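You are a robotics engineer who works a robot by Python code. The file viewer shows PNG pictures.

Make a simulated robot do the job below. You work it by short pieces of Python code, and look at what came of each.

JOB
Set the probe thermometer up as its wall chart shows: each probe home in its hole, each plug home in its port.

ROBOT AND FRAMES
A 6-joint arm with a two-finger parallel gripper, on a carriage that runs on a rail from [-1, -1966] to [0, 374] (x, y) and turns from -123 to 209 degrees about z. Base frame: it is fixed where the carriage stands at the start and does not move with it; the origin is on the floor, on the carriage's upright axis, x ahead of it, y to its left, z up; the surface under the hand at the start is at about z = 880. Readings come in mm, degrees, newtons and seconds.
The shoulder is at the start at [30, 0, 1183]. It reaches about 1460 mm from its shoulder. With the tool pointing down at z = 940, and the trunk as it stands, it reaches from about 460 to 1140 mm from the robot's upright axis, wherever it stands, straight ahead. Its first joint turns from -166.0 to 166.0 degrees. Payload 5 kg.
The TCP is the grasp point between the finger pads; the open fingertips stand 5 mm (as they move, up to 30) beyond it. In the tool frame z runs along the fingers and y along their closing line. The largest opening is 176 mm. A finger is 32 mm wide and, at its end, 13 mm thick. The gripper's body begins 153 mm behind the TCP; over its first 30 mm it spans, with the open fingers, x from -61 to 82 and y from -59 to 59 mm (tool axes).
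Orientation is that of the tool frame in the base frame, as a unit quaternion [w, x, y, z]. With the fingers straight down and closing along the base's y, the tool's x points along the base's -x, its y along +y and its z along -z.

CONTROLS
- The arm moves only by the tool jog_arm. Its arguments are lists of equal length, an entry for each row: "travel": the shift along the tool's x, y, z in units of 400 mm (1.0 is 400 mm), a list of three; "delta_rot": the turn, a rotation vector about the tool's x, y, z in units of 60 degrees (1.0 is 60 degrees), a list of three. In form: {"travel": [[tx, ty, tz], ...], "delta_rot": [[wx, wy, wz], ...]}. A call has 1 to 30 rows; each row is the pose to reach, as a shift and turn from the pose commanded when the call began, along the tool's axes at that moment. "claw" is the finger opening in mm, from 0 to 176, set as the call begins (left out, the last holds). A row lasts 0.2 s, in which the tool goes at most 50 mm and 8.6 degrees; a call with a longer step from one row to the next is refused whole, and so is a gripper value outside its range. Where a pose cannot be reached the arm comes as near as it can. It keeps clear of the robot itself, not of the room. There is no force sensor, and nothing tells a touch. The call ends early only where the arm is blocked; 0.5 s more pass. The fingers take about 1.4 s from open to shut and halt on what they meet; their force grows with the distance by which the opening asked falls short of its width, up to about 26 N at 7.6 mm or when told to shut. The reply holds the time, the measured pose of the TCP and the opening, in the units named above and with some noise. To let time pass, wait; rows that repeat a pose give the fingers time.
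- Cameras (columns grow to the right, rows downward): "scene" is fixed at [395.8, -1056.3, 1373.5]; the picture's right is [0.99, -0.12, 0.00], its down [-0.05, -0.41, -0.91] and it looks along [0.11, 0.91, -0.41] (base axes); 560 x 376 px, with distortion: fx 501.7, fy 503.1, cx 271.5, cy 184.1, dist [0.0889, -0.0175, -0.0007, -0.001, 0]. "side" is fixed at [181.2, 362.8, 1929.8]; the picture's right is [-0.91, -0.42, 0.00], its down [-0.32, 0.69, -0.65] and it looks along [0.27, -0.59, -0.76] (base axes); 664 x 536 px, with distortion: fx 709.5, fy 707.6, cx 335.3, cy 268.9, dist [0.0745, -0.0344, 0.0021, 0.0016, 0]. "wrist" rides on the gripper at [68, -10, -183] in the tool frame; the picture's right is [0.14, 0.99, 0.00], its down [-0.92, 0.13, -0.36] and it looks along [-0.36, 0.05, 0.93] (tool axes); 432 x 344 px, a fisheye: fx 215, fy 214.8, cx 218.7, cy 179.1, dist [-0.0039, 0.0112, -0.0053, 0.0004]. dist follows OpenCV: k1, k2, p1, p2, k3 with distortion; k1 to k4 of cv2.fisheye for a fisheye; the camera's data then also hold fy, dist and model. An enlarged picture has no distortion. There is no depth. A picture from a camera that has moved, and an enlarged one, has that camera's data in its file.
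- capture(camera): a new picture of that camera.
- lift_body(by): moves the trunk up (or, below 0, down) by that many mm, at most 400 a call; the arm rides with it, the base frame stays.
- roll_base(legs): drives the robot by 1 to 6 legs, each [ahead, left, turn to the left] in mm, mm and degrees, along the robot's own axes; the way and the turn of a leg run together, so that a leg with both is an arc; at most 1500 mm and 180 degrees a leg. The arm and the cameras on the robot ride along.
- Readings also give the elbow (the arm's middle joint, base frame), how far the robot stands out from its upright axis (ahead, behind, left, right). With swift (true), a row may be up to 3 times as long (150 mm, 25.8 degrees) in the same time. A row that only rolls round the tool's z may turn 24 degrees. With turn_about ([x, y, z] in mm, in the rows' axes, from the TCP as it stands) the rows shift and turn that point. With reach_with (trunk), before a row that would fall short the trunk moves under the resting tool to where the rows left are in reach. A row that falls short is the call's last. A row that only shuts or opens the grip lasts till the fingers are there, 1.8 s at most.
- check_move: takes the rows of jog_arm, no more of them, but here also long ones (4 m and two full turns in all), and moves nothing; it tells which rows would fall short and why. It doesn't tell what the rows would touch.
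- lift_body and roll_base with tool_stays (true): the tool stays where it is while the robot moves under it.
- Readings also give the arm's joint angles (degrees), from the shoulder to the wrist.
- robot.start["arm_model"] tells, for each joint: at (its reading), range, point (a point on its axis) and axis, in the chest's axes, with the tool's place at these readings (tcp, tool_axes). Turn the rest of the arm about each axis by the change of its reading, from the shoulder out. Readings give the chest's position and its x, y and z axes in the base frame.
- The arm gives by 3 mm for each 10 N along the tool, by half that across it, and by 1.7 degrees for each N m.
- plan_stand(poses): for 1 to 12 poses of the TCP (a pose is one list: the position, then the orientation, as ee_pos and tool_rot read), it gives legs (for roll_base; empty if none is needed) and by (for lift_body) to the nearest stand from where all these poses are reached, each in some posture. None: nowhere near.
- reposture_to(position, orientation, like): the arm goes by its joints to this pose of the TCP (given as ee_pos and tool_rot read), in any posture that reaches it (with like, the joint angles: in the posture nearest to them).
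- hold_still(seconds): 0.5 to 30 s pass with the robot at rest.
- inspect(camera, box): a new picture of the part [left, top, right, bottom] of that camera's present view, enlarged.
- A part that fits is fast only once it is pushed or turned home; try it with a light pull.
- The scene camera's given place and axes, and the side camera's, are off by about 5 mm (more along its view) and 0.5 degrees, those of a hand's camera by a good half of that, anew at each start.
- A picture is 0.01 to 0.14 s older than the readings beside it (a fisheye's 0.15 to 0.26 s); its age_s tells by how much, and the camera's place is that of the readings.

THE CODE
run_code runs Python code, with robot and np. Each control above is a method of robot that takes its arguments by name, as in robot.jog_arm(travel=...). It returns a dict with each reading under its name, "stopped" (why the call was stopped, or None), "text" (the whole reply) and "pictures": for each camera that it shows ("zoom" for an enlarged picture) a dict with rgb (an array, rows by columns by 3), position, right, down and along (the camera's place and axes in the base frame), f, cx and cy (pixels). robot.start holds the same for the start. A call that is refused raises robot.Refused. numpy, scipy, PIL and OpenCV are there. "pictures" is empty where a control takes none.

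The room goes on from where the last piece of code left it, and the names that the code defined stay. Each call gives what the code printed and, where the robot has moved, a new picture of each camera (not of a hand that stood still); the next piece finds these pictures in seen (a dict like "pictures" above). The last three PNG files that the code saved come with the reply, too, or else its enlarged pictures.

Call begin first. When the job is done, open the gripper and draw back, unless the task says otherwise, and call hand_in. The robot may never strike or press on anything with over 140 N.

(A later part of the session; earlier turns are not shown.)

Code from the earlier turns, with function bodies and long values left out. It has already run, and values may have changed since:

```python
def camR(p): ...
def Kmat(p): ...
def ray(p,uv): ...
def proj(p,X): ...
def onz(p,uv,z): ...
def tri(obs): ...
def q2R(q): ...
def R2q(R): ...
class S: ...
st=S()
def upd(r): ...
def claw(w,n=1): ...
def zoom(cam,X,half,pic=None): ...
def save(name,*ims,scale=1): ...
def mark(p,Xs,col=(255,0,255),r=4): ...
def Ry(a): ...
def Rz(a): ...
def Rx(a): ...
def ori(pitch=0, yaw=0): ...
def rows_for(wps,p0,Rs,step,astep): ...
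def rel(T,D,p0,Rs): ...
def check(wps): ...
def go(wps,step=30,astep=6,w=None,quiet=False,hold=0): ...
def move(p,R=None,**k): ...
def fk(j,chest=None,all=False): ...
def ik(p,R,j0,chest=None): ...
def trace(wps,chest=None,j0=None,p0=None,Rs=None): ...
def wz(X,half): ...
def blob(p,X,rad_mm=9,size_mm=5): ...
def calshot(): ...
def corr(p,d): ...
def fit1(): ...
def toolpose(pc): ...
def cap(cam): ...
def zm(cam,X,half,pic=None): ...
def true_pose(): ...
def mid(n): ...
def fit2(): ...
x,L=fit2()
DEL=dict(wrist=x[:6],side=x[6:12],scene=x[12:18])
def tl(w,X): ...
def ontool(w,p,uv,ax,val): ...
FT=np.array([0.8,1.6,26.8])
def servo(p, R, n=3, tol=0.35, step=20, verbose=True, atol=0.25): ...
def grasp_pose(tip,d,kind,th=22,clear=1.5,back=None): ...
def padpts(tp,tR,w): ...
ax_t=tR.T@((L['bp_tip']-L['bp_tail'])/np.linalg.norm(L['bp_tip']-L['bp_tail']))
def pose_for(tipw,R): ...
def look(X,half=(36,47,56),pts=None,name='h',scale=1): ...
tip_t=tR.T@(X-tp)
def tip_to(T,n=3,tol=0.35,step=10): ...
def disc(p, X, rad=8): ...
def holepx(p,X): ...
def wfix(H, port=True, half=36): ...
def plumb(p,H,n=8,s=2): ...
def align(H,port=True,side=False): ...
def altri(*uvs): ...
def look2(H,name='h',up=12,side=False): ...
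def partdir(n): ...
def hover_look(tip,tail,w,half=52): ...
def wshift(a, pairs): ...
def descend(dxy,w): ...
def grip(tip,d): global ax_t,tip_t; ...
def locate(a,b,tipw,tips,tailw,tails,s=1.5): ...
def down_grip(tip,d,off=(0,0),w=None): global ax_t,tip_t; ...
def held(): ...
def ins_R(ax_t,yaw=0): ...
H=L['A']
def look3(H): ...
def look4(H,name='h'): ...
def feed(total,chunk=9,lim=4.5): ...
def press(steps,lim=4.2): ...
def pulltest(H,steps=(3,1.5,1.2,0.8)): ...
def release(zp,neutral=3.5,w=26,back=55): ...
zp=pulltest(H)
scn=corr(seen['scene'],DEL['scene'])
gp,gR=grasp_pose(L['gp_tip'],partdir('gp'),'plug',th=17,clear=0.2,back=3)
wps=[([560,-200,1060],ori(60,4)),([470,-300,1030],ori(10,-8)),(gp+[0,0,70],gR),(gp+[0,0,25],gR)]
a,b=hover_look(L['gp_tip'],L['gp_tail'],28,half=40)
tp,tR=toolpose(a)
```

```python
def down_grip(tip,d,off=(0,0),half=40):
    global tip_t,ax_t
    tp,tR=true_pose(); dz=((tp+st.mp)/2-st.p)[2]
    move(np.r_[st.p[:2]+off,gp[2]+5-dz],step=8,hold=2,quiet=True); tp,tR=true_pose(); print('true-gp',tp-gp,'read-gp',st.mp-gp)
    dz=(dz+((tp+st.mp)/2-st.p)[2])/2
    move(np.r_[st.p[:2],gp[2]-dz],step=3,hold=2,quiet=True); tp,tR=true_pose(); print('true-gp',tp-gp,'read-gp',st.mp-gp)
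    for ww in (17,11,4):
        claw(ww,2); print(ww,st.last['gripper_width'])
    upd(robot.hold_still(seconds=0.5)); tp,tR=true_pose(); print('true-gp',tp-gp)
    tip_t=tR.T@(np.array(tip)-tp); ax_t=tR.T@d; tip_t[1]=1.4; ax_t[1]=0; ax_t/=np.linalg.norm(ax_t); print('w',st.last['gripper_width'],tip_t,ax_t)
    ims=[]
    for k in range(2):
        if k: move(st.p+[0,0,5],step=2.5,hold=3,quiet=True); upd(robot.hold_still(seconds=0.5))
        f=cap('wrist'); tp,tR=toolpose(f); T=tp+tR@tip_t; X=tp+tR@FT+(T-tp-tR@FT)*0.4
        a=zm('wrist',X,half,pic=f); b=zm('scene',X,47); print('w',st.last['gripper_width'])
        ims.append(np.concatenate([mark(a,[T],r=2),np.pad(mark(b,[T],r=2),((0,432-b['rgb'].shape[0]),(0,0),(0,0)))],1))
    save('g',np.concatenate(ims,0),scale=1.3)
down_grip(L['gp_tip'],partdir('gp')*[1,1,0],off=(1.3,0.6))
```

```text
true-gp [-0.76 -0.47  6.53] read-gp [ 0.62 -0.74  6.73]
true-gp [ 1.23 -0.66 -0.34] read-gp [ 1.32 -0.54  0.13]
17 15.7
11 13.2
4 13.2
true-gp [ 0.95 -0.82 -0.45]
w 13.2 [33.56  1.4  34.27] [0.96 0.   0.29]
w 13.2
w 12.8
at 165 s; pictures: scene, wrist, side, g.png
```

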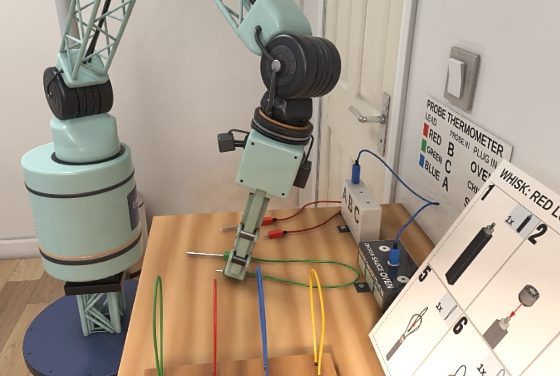

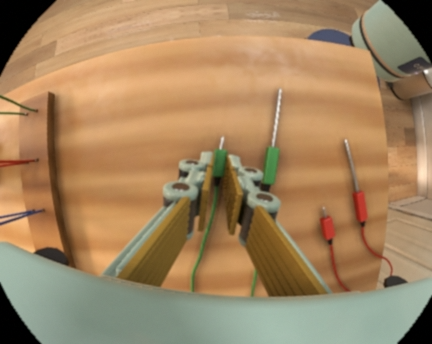

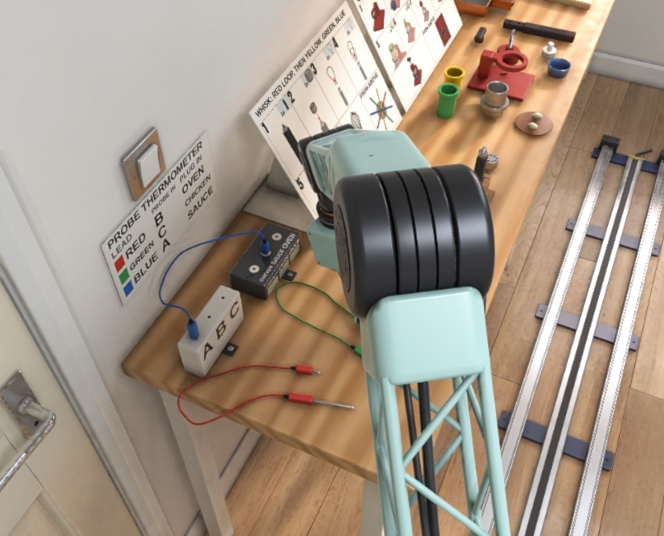

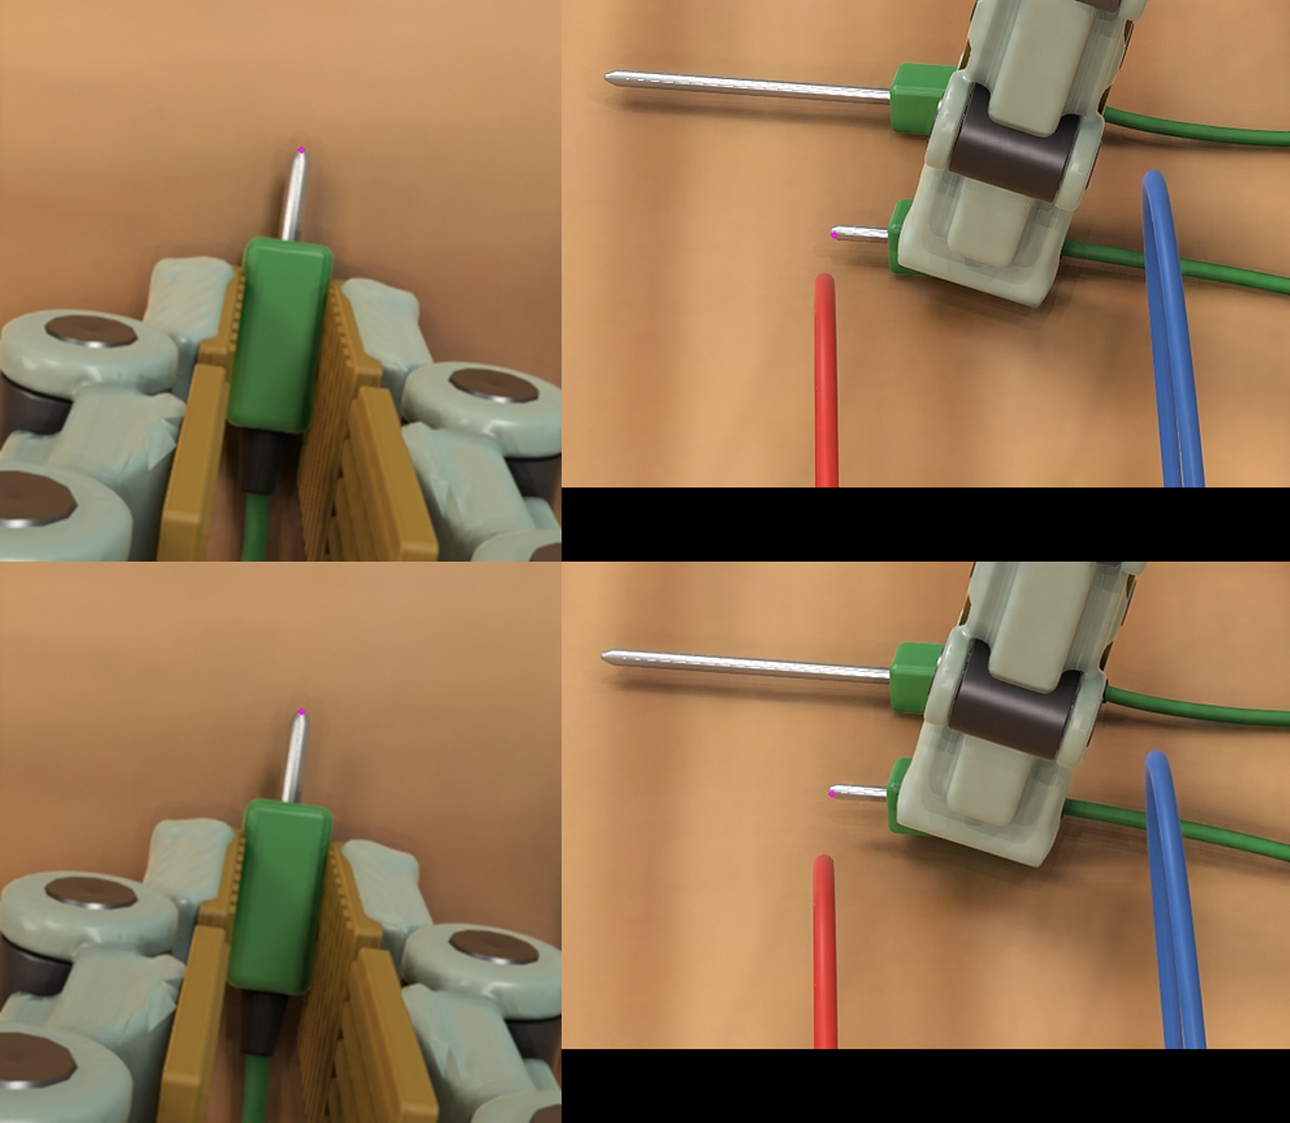

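```python
go([(st.p+[0,0,12],st.R)],step=4,hold=2,quiet=True); held()
go([(st.p+[5,0,30],st.R)],step=10,quiet=True); held()
Ri=ins_R(ax_t,0); H=L['CH']
wps=[([470,-345,1000],ori(0,-6)),([530,-345,1030],ori(35,0)),(pose_for(H+[-70,0,65],ori(62)),ori(62))]
check(wps+[(pose_for(H+[0,0,35],Ri),Ri),(pose_for(H+[0,0,-19],Ri),Ri)])
go(wps,step=15,astep=4); held()
```

```text
every row is in reach
at [ 583.5 -353.1 1037. ] err [-0.62 -2.13 -0.38] aerr [ 0.16 -0.26 -0.04] w 12.8 j [70.0, 37.0, 0.0, 104.4, 86.4, 56.5, -135.2]
at 172 s; pictures: scene, wrist, side
```

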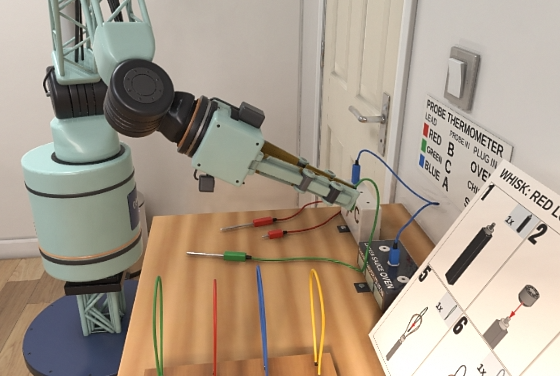

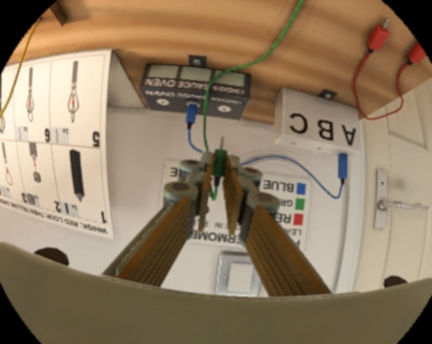

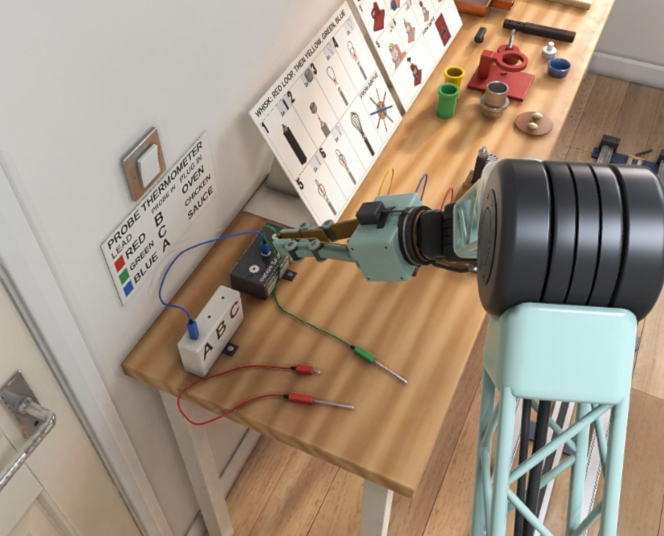

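```python
wps=[(pose_for([610,-300,1025],Ri),Ri),(pose_for([680,-298,1010],Ri),Ri)]
go(wps,step=12,astep=4,hold=2); held()
def wide(X=(650,-320,960),name='w'):
    X=np.array(X,float); a=zm('wrist',X,110); b=zm('scene',X,100); c=zm('side',X,110); save(name,a,b,c)
wide()
```

```text
at [ 656.  -300.8 1052.8] err [-0.87 -1.4   0.78] aerr [ 0.28 -0.19  0.2 ] w 12.8 j [65.0, 38.3, 0.0, 109.5, 102.2, 62.9, -146.8]
at 175 s; pictures: scene, wrist, side, w.png
```

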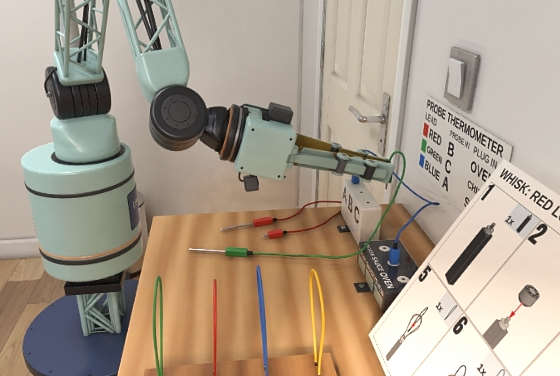

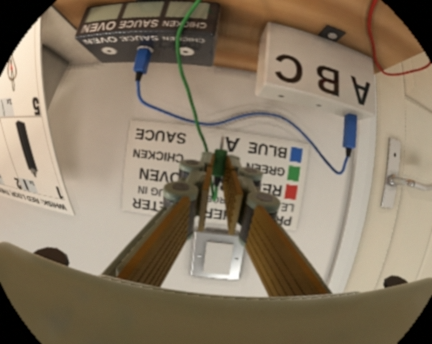

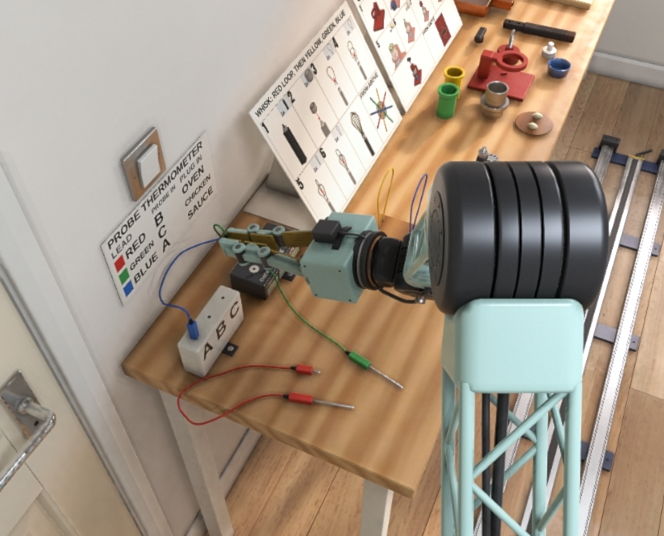

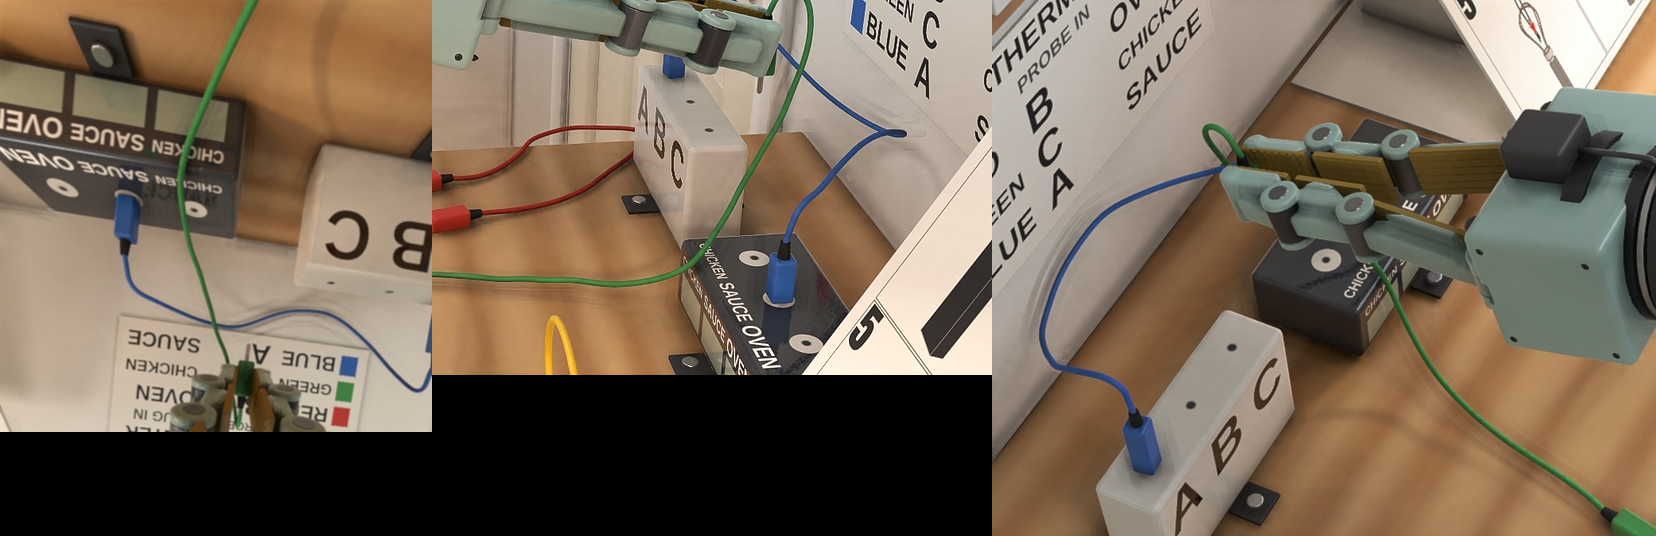

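```python
Rj=ins_R(ax_t,6)
go([(pose_for([665,-345,1015],Rj),Rj),(pose_for([655,-392,1012],Rj),Rj),(pose_for([655,-385,985],Rj),Rj)],step=10,astep=4,hold=3); held(); wide()
```

```text
at [ 631.8 -389.1 1026.8] err [-0.34 -0.29 -0.22] aerr [ 0.15 -0.16 -0.04] w 12.8 j [70.0, 46.0, 0.0, 94.8, 90.1, 68.3, -138.6]
at 178 s; pictures: scene, wrist, side, w.png
```

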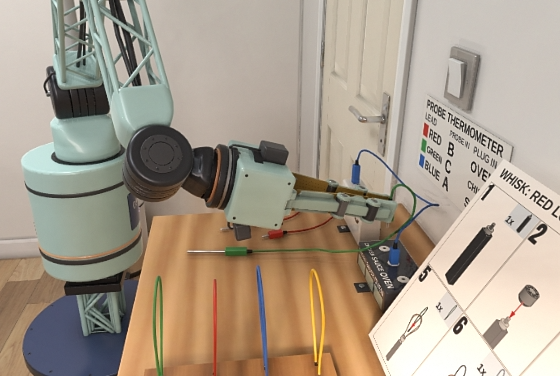

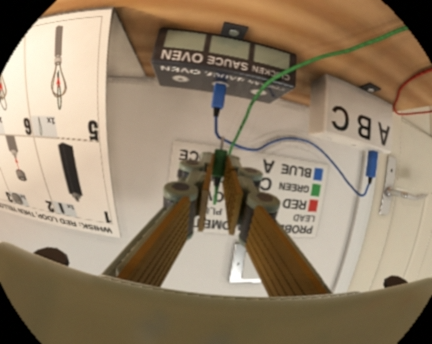

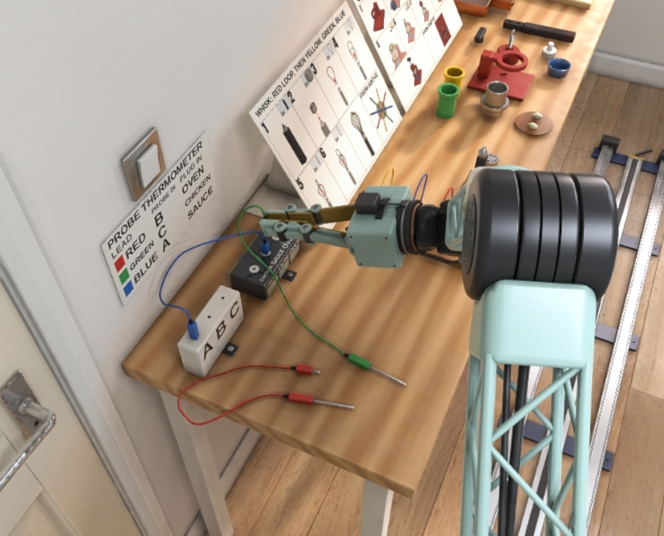

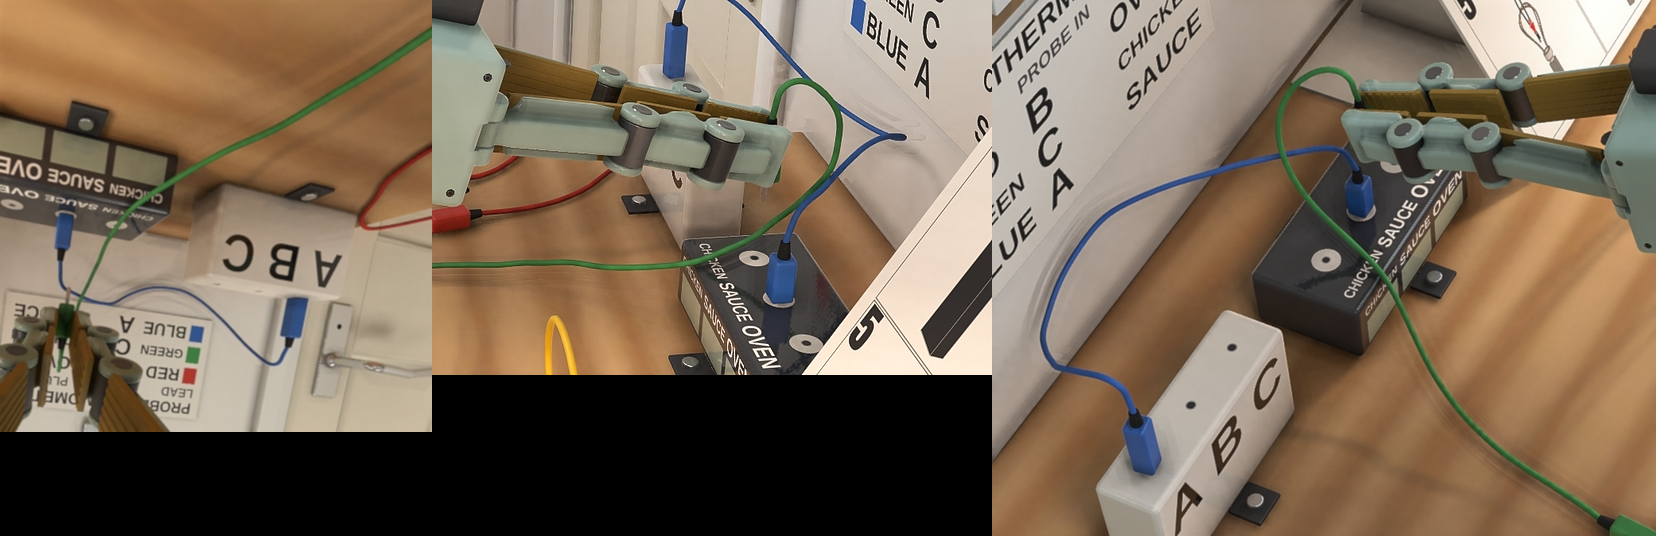

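```python
Rj=ins_R(ax_t,4)
go([(pose_for([655,-364,980],Rj),Rj),(pose_for([660,-361,950],Rj),Rj)],step=6,astep=4,hold=3); held()
X=H+[0,0,20]; save('w',zm('wrist',X,55),zm('scene',X,55),zm('side',X,66))
```

```text
at [ 637.  -364.4  990.6] err [-0.02 -0.39 -1.42] aerr [0.1  0.15 0.08] w 12.8 j [68.8, 46.5, 0.0, 99.7, 94.4, 66.7, -144.5]
at 181 s; pictures: scene, wrist, side, w.png
```

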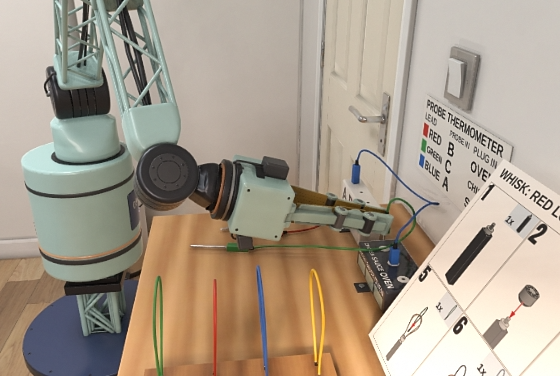

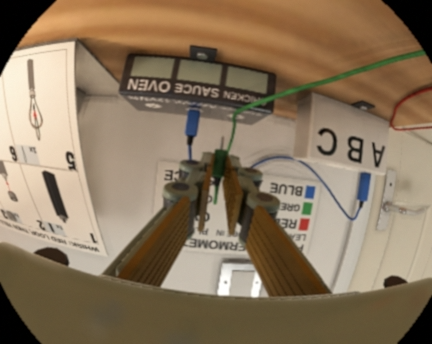

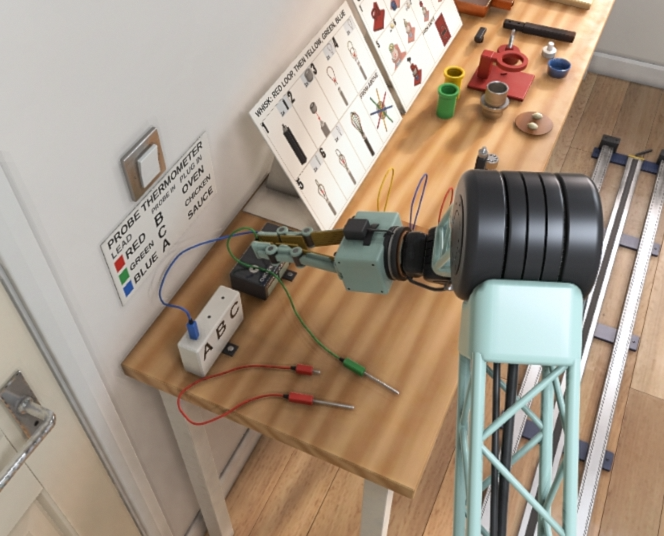

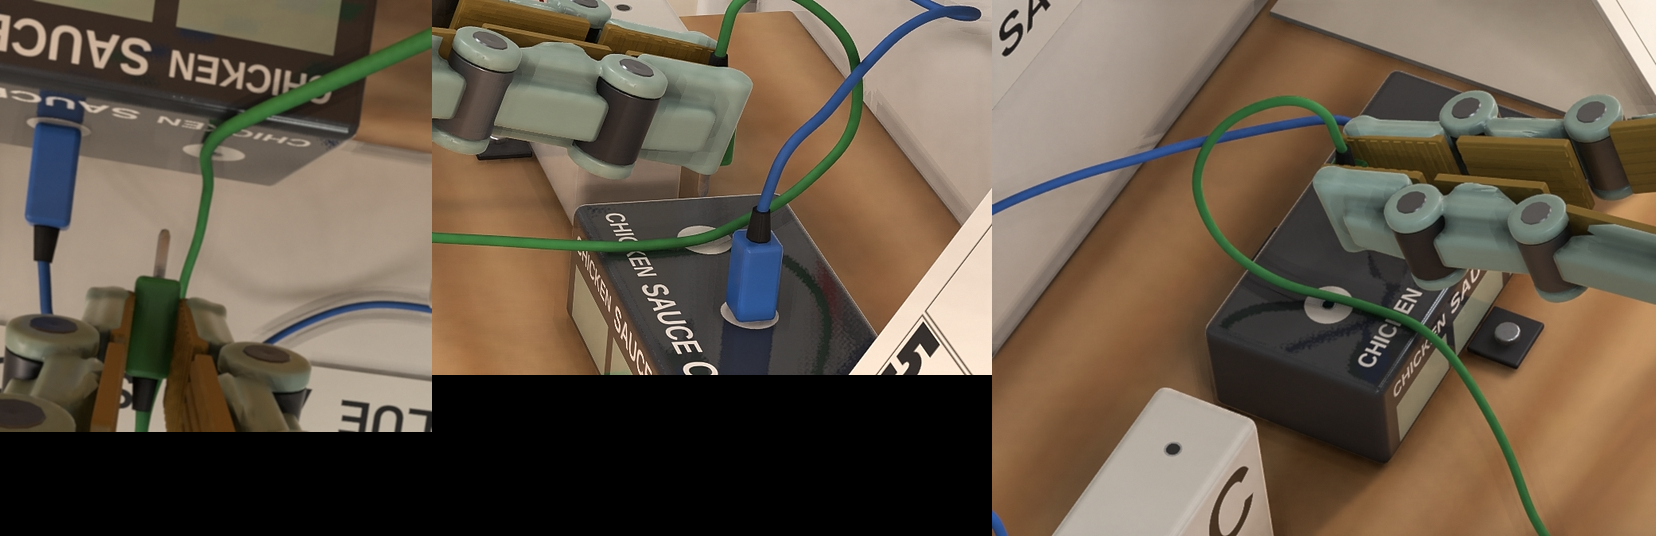

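```python
tp,tR=true_pose(); T=(tp+st.mp)/2+tR@tip_t; print(T)
move(st.p+(np.array([660,-361.5,932.5])-T),step=4,hold=3,quiet=True); tp,tR=true_pose(); print(tp+tR@tip_t, st.mp+tR@tip_t)
X=H+[0,-5,10]; a=zm('wrist',X,36); save('w',a,zm('scene',X,47),zm('side',X,56))
```

```text
[ 660.11 -362.43  949.04]
[ 660.37 -360.18  932.07] [ 659.52 -361.78  931.11]
at 183 s; pictures: scene, wrist, side, w.png
```

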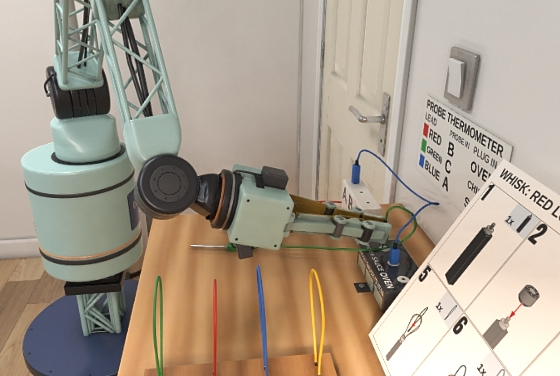

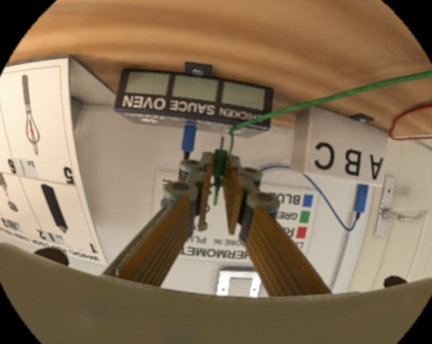

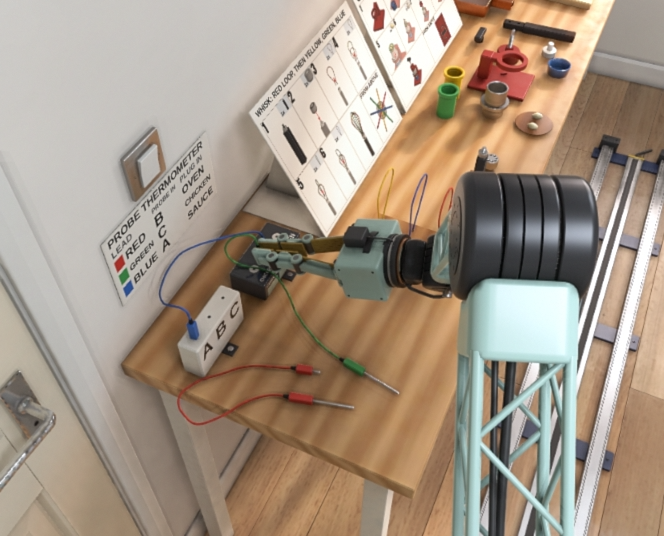

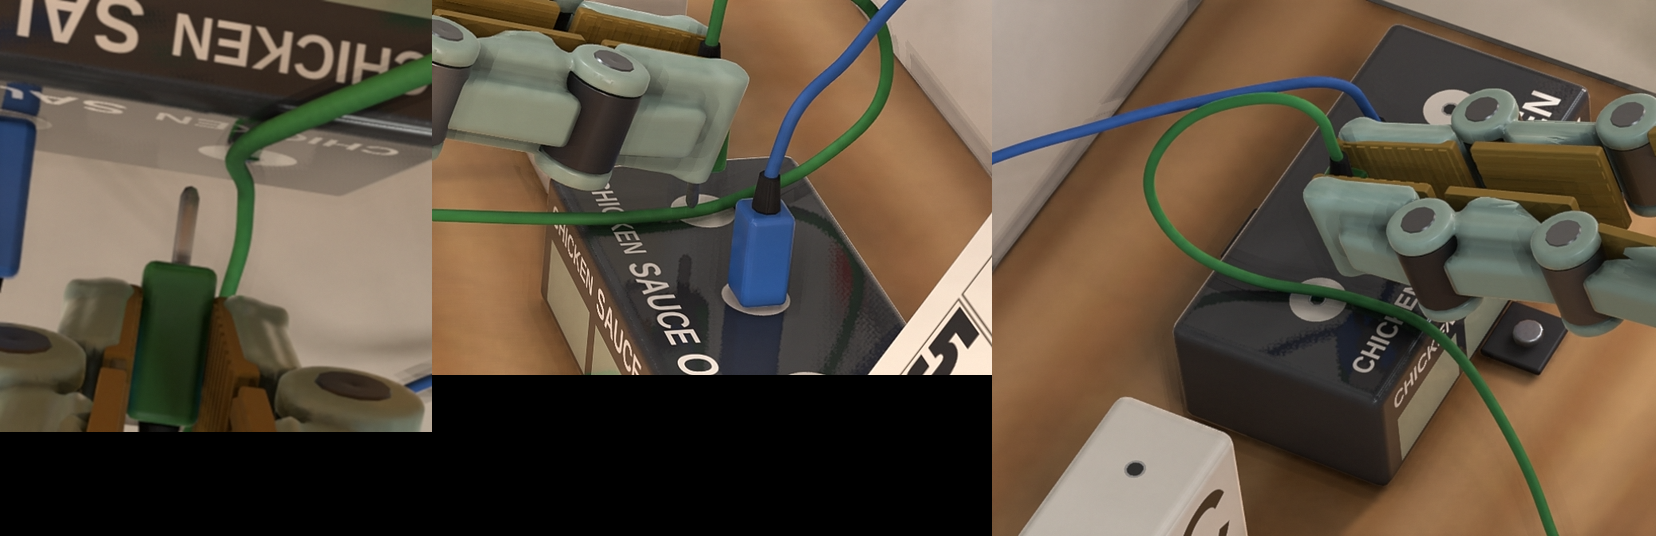

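```python
move(st.p+[0,0,-4.5],step=2.5,hold=3,quiet=True)
X=H+[0,0,10]; a0=zm('wrist',X,36)
move(st.p+[0,18,0],step=3,hold=2,quiet=True); a1=zm('wrist',X,36); held()
save('w',a0,a1,zm('side',X,56))
```

```text
at 186 s; pictures: scene, wrist, side, w.png
```

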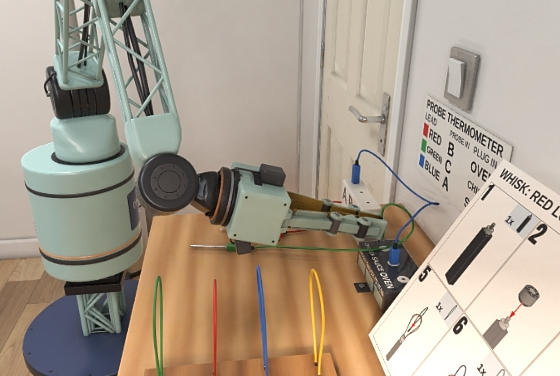

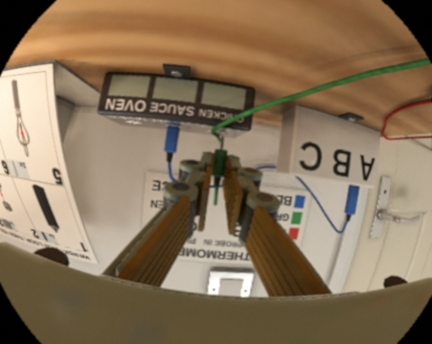

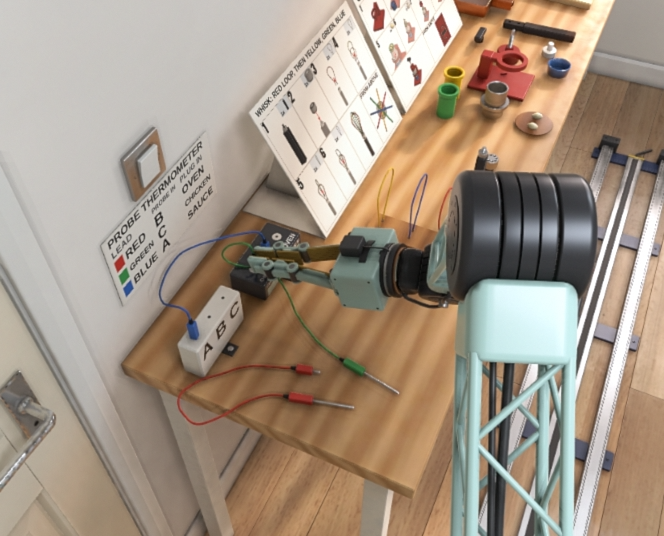

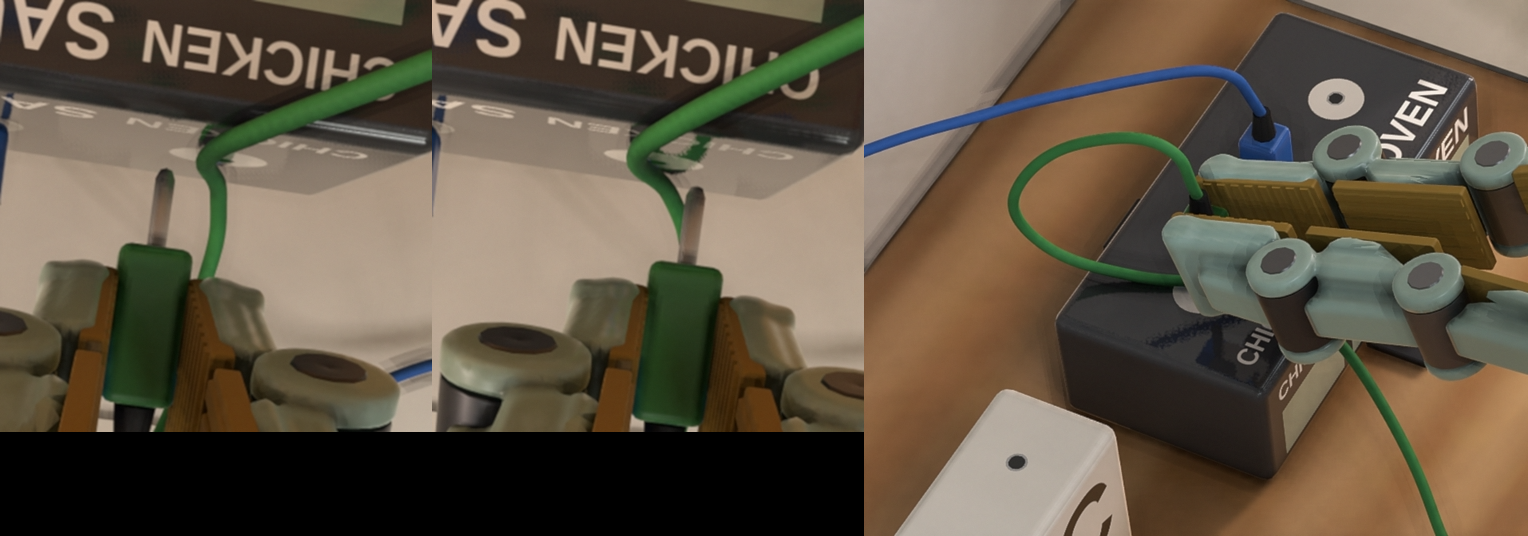

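```python
move(st.p+[0,0,1.5],step=2.5,hold=1,quiet=True); move(st.p+[0,-18,0],step=4,hold=2,quiet=True); move(st.p+[0,0,-4.8],step=2,hold=3,quiet=True)
X=H+[0,-5,10]; save('w',zm('wrist',X,36),zm('scene',X,47),scale=1.6); tp,tR=true_pose(); print(tp+tR@tip_t, st.mp+tR@tip_t, st.p+tR@tip_t)
```

```text
[ 661.19 -359.31  925.52] [ 660.56 -360.53  925.19] [ 659.87 -359.91  925.67]
at 189 s; pictures: scene, wrist, side, w.png
```

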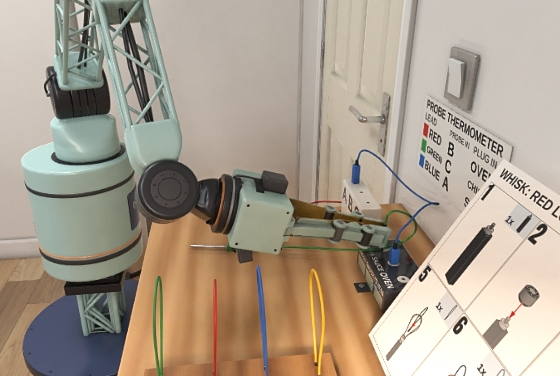

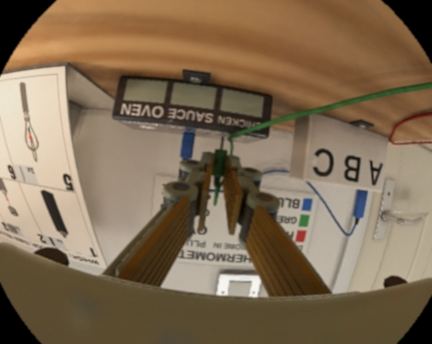

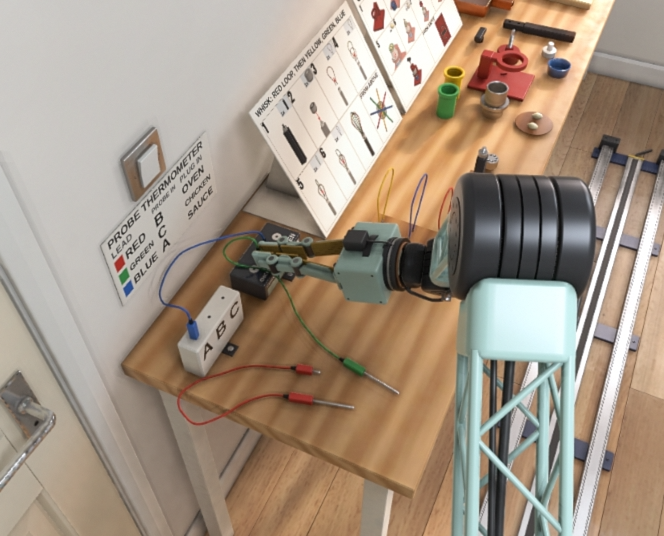

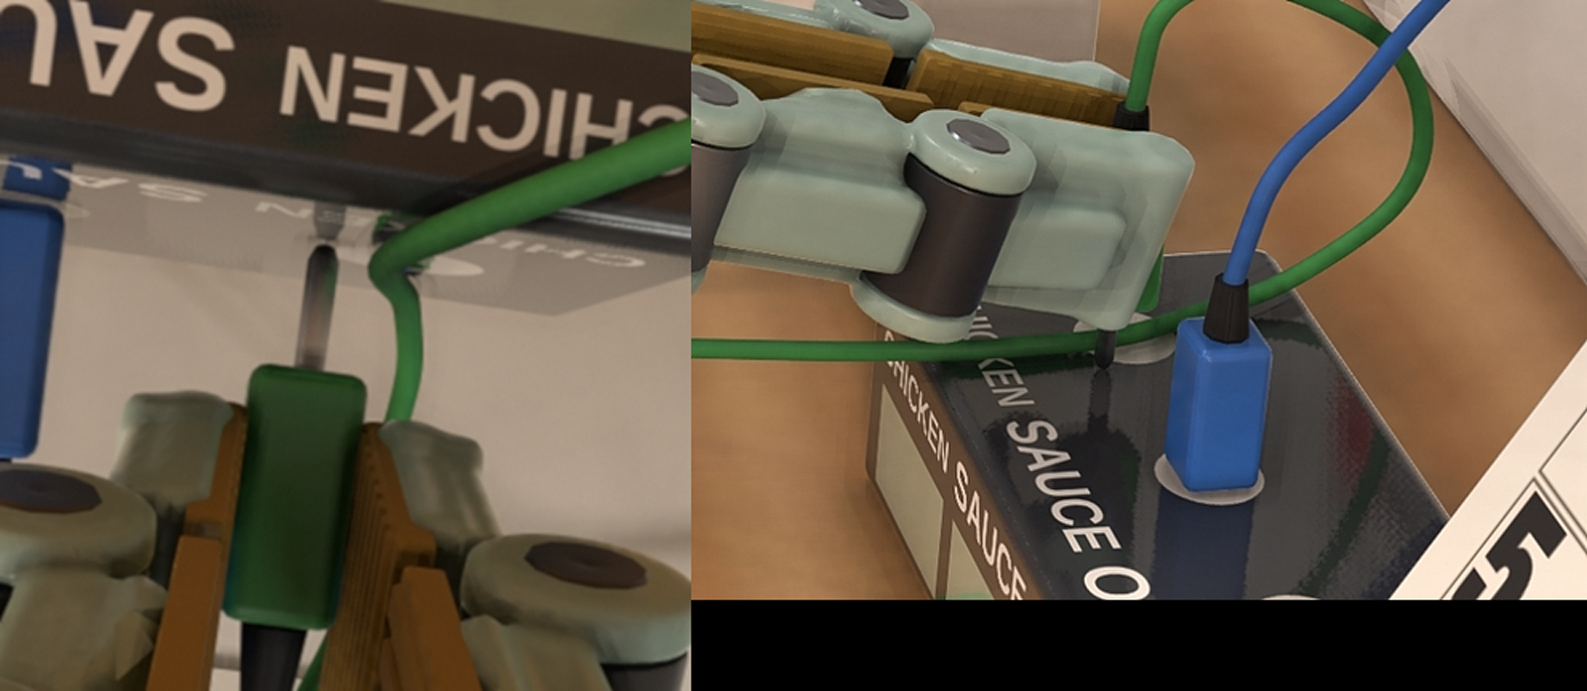

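```python
move(st.p+[0,3,0.7],step=3,hold=0,quiet=True)
X=H+[0,10,10]
move(st.p+[0,17,0],step=3,hold=2,quiet=True); a0=zm('wrist',X,40); held()
move(st.p+[0,22,0],step=3,hold=3,quiet=True); a1=zm('wrist',X,40); held()
save('w',a0,a1,zm('side',X,66))
```

```text
at 194 s; pictures: scene, wrist, side, w.png
```

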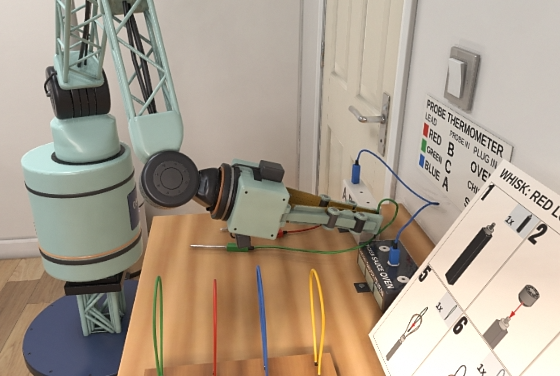

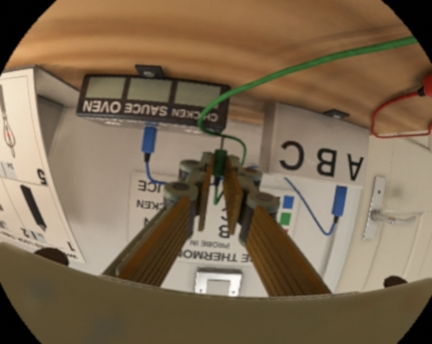

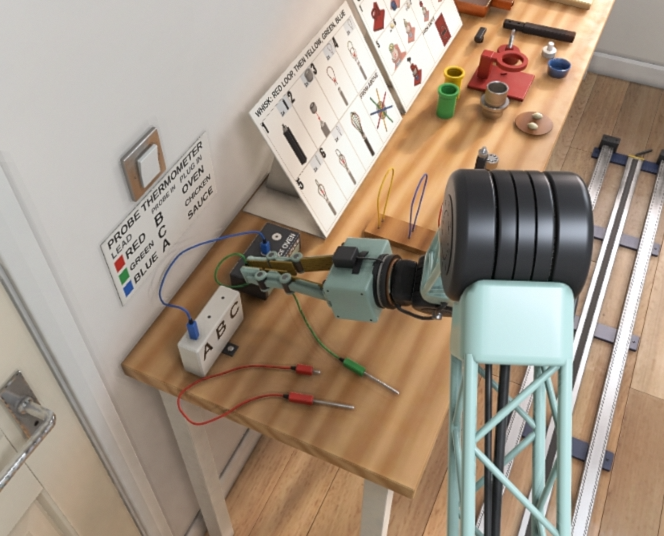

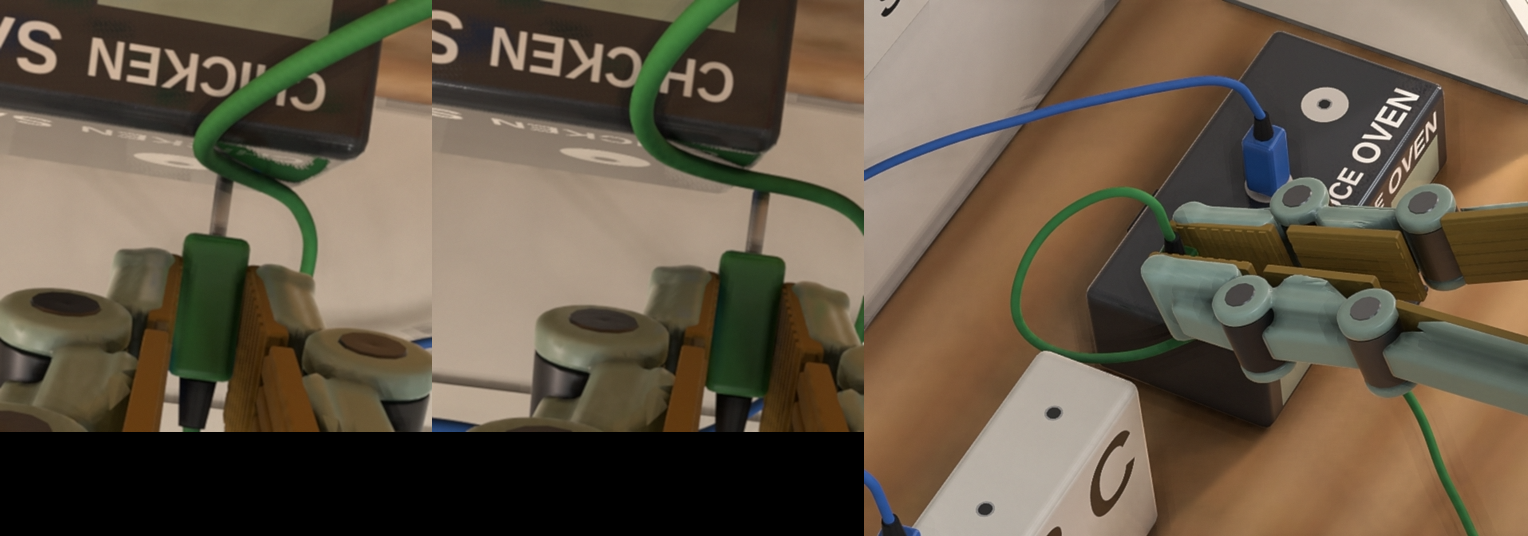

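```python
move(st.p+[-4,6,-2],step=3,hold=0,quiet=True); move(st.p+[-8,11,-2],step=3,hold=3,quiet=True); held()
X=H+[-10,25,5]
save('w',zm('wrist',X,55),zm('scene',X,55),zm('side',X,66))
```

```text
at 197 s; pictures: scene, wrist, side, w.png
```

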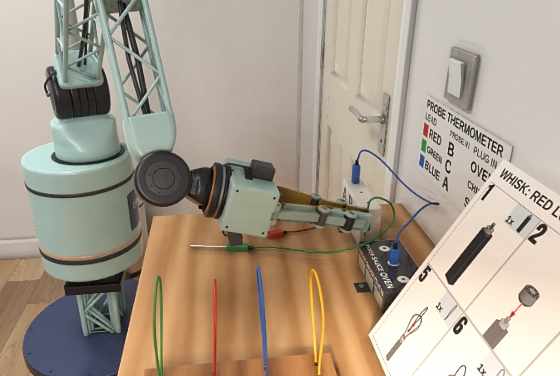

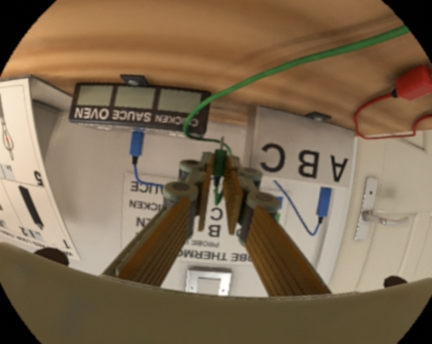

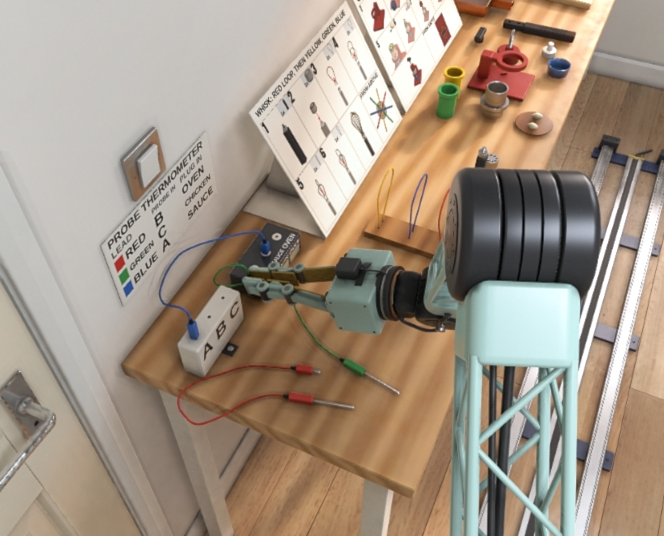

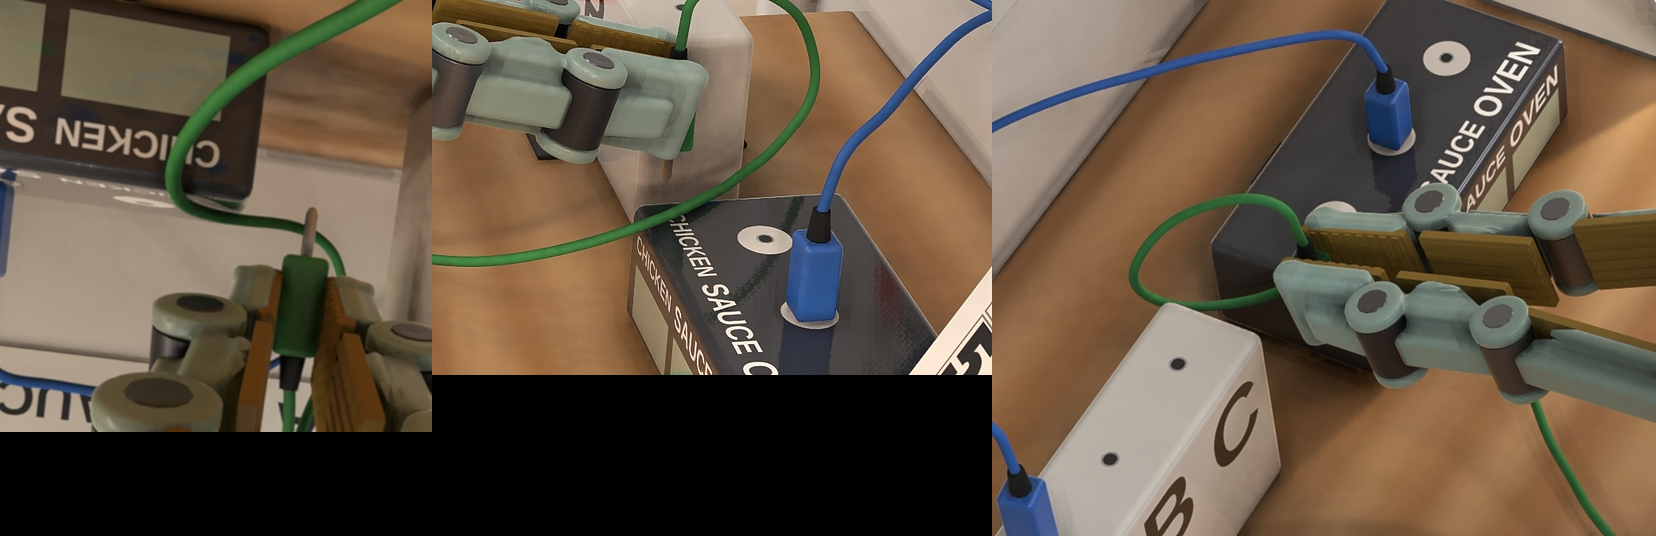

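```python
b=zm('scene',X,55)
for uv in [(203,208),(404,196),(215,229),(240,216),(280,194)]: print(uv,onz(b,uv,926.7 if uv[1]<210 and uv[0]!=280 else 929))
tp,tR=true_pose(); print(st.p+tR@tip_t)
def cmd_tip(T,**k): return move(np.array(T,float)-st.R@tip_t,quiet=True,**k)
T0=st.p+st.R@tip_t
cmd_tip(T0+[0,0,16],step=5); cmd_tip([642,-357,T0[2]+16],step=6); cmd_tip([642,-357,926.6],step=3,hold=3); held()
X=np.array([645,-345,935.]); save('w',zm('wrist',X,40),zm('scene',X,47),zm('side',X,56))
```

```text
(203, 208) [ 630.54 -325.28  926.7 ]
(404, 196) [ 701.28 -325.86  926.7 ]
(215, 229) [ 629.56 -342.86  929.  ]
(240, 216) [ 640.26 -335.68  929.  ]
(280, 194) [ 658.04 -323.15  929.  ]
[ 647.85 -300.92  922.35]
at 202 s; pictures: scene, wrist, side, w.png
```

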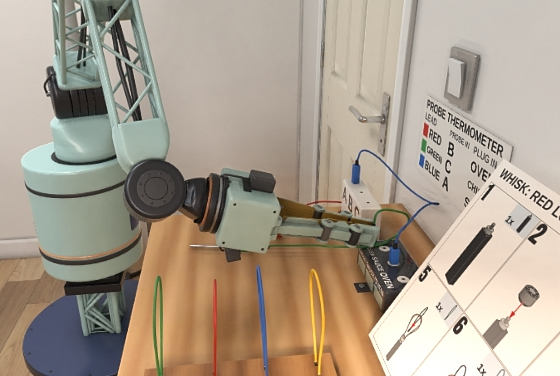

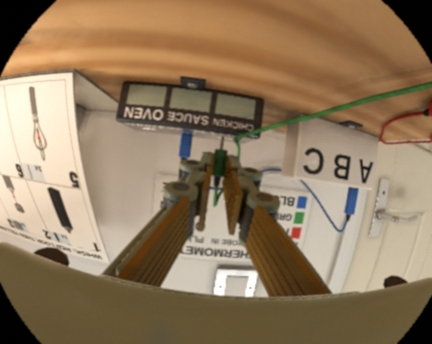

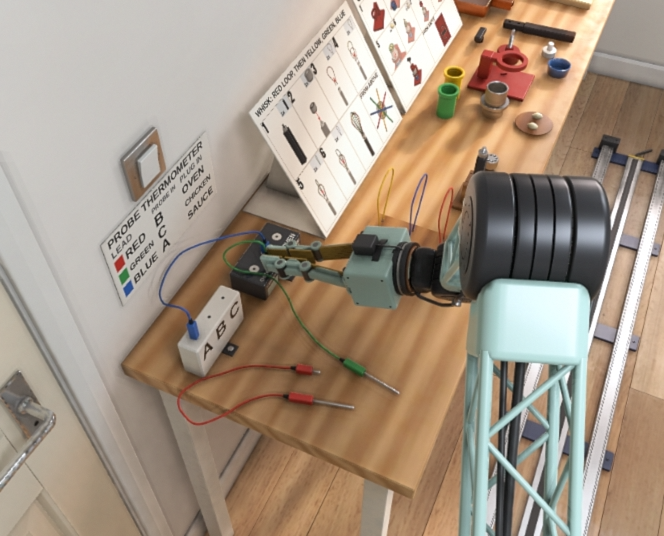

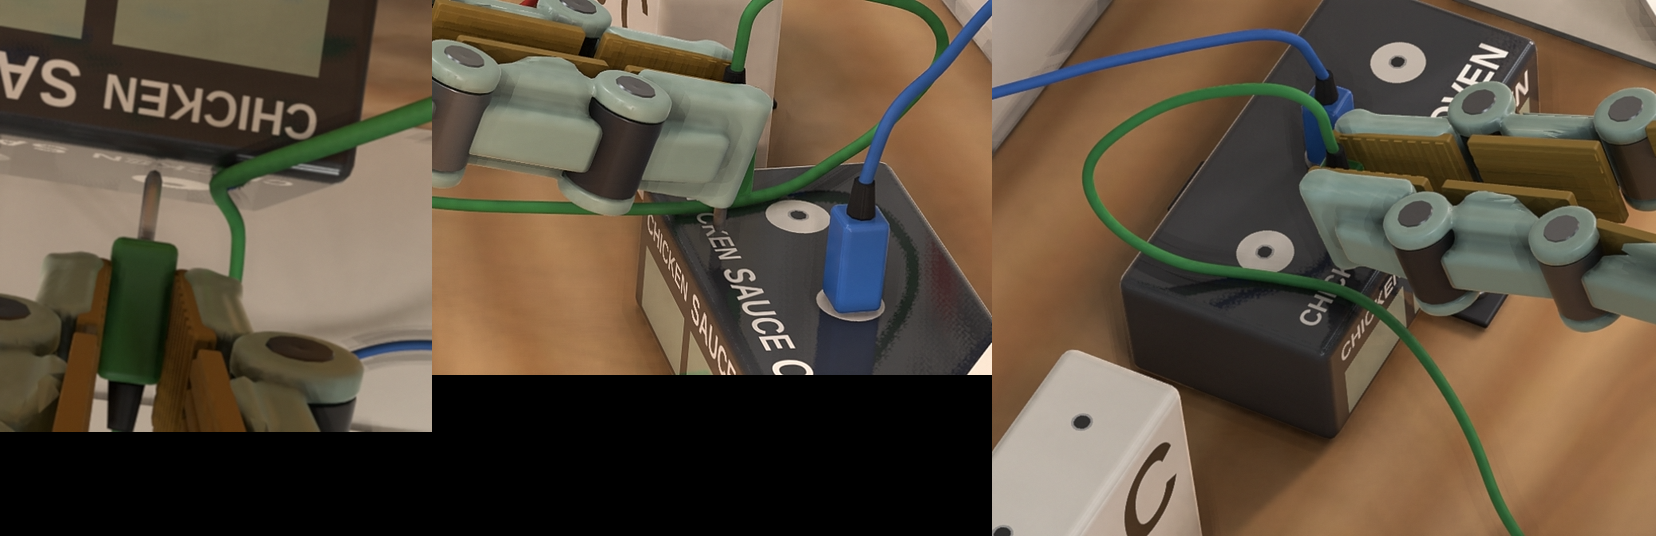

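```python
R_=st.R
go([(pose_for([638,-350,926.6],R_),R_),(pose_for([638,-321,926.6],R_),R_),(pose_for([638,-316,922],R_),R_),(pose_for([638,-308,920],R_),R_)],step=3,hold=3); held()
X=np.array([645,-325,930.]); save('w',zm('wrist',X,50),zm('scene',X,47),zm('side',X,56))
```

```text
at [ 615.4 -312.3  962.5] err [ 0.38 -1.29  0.48] aerr [ 0.15 -0.   -0.17] w 12.8 j [68.9, 45.6, 0.0, 108.5, 97.9, 67.5, -153.1]
at 206 s; pictures: scene, wrist, side, w.png
```

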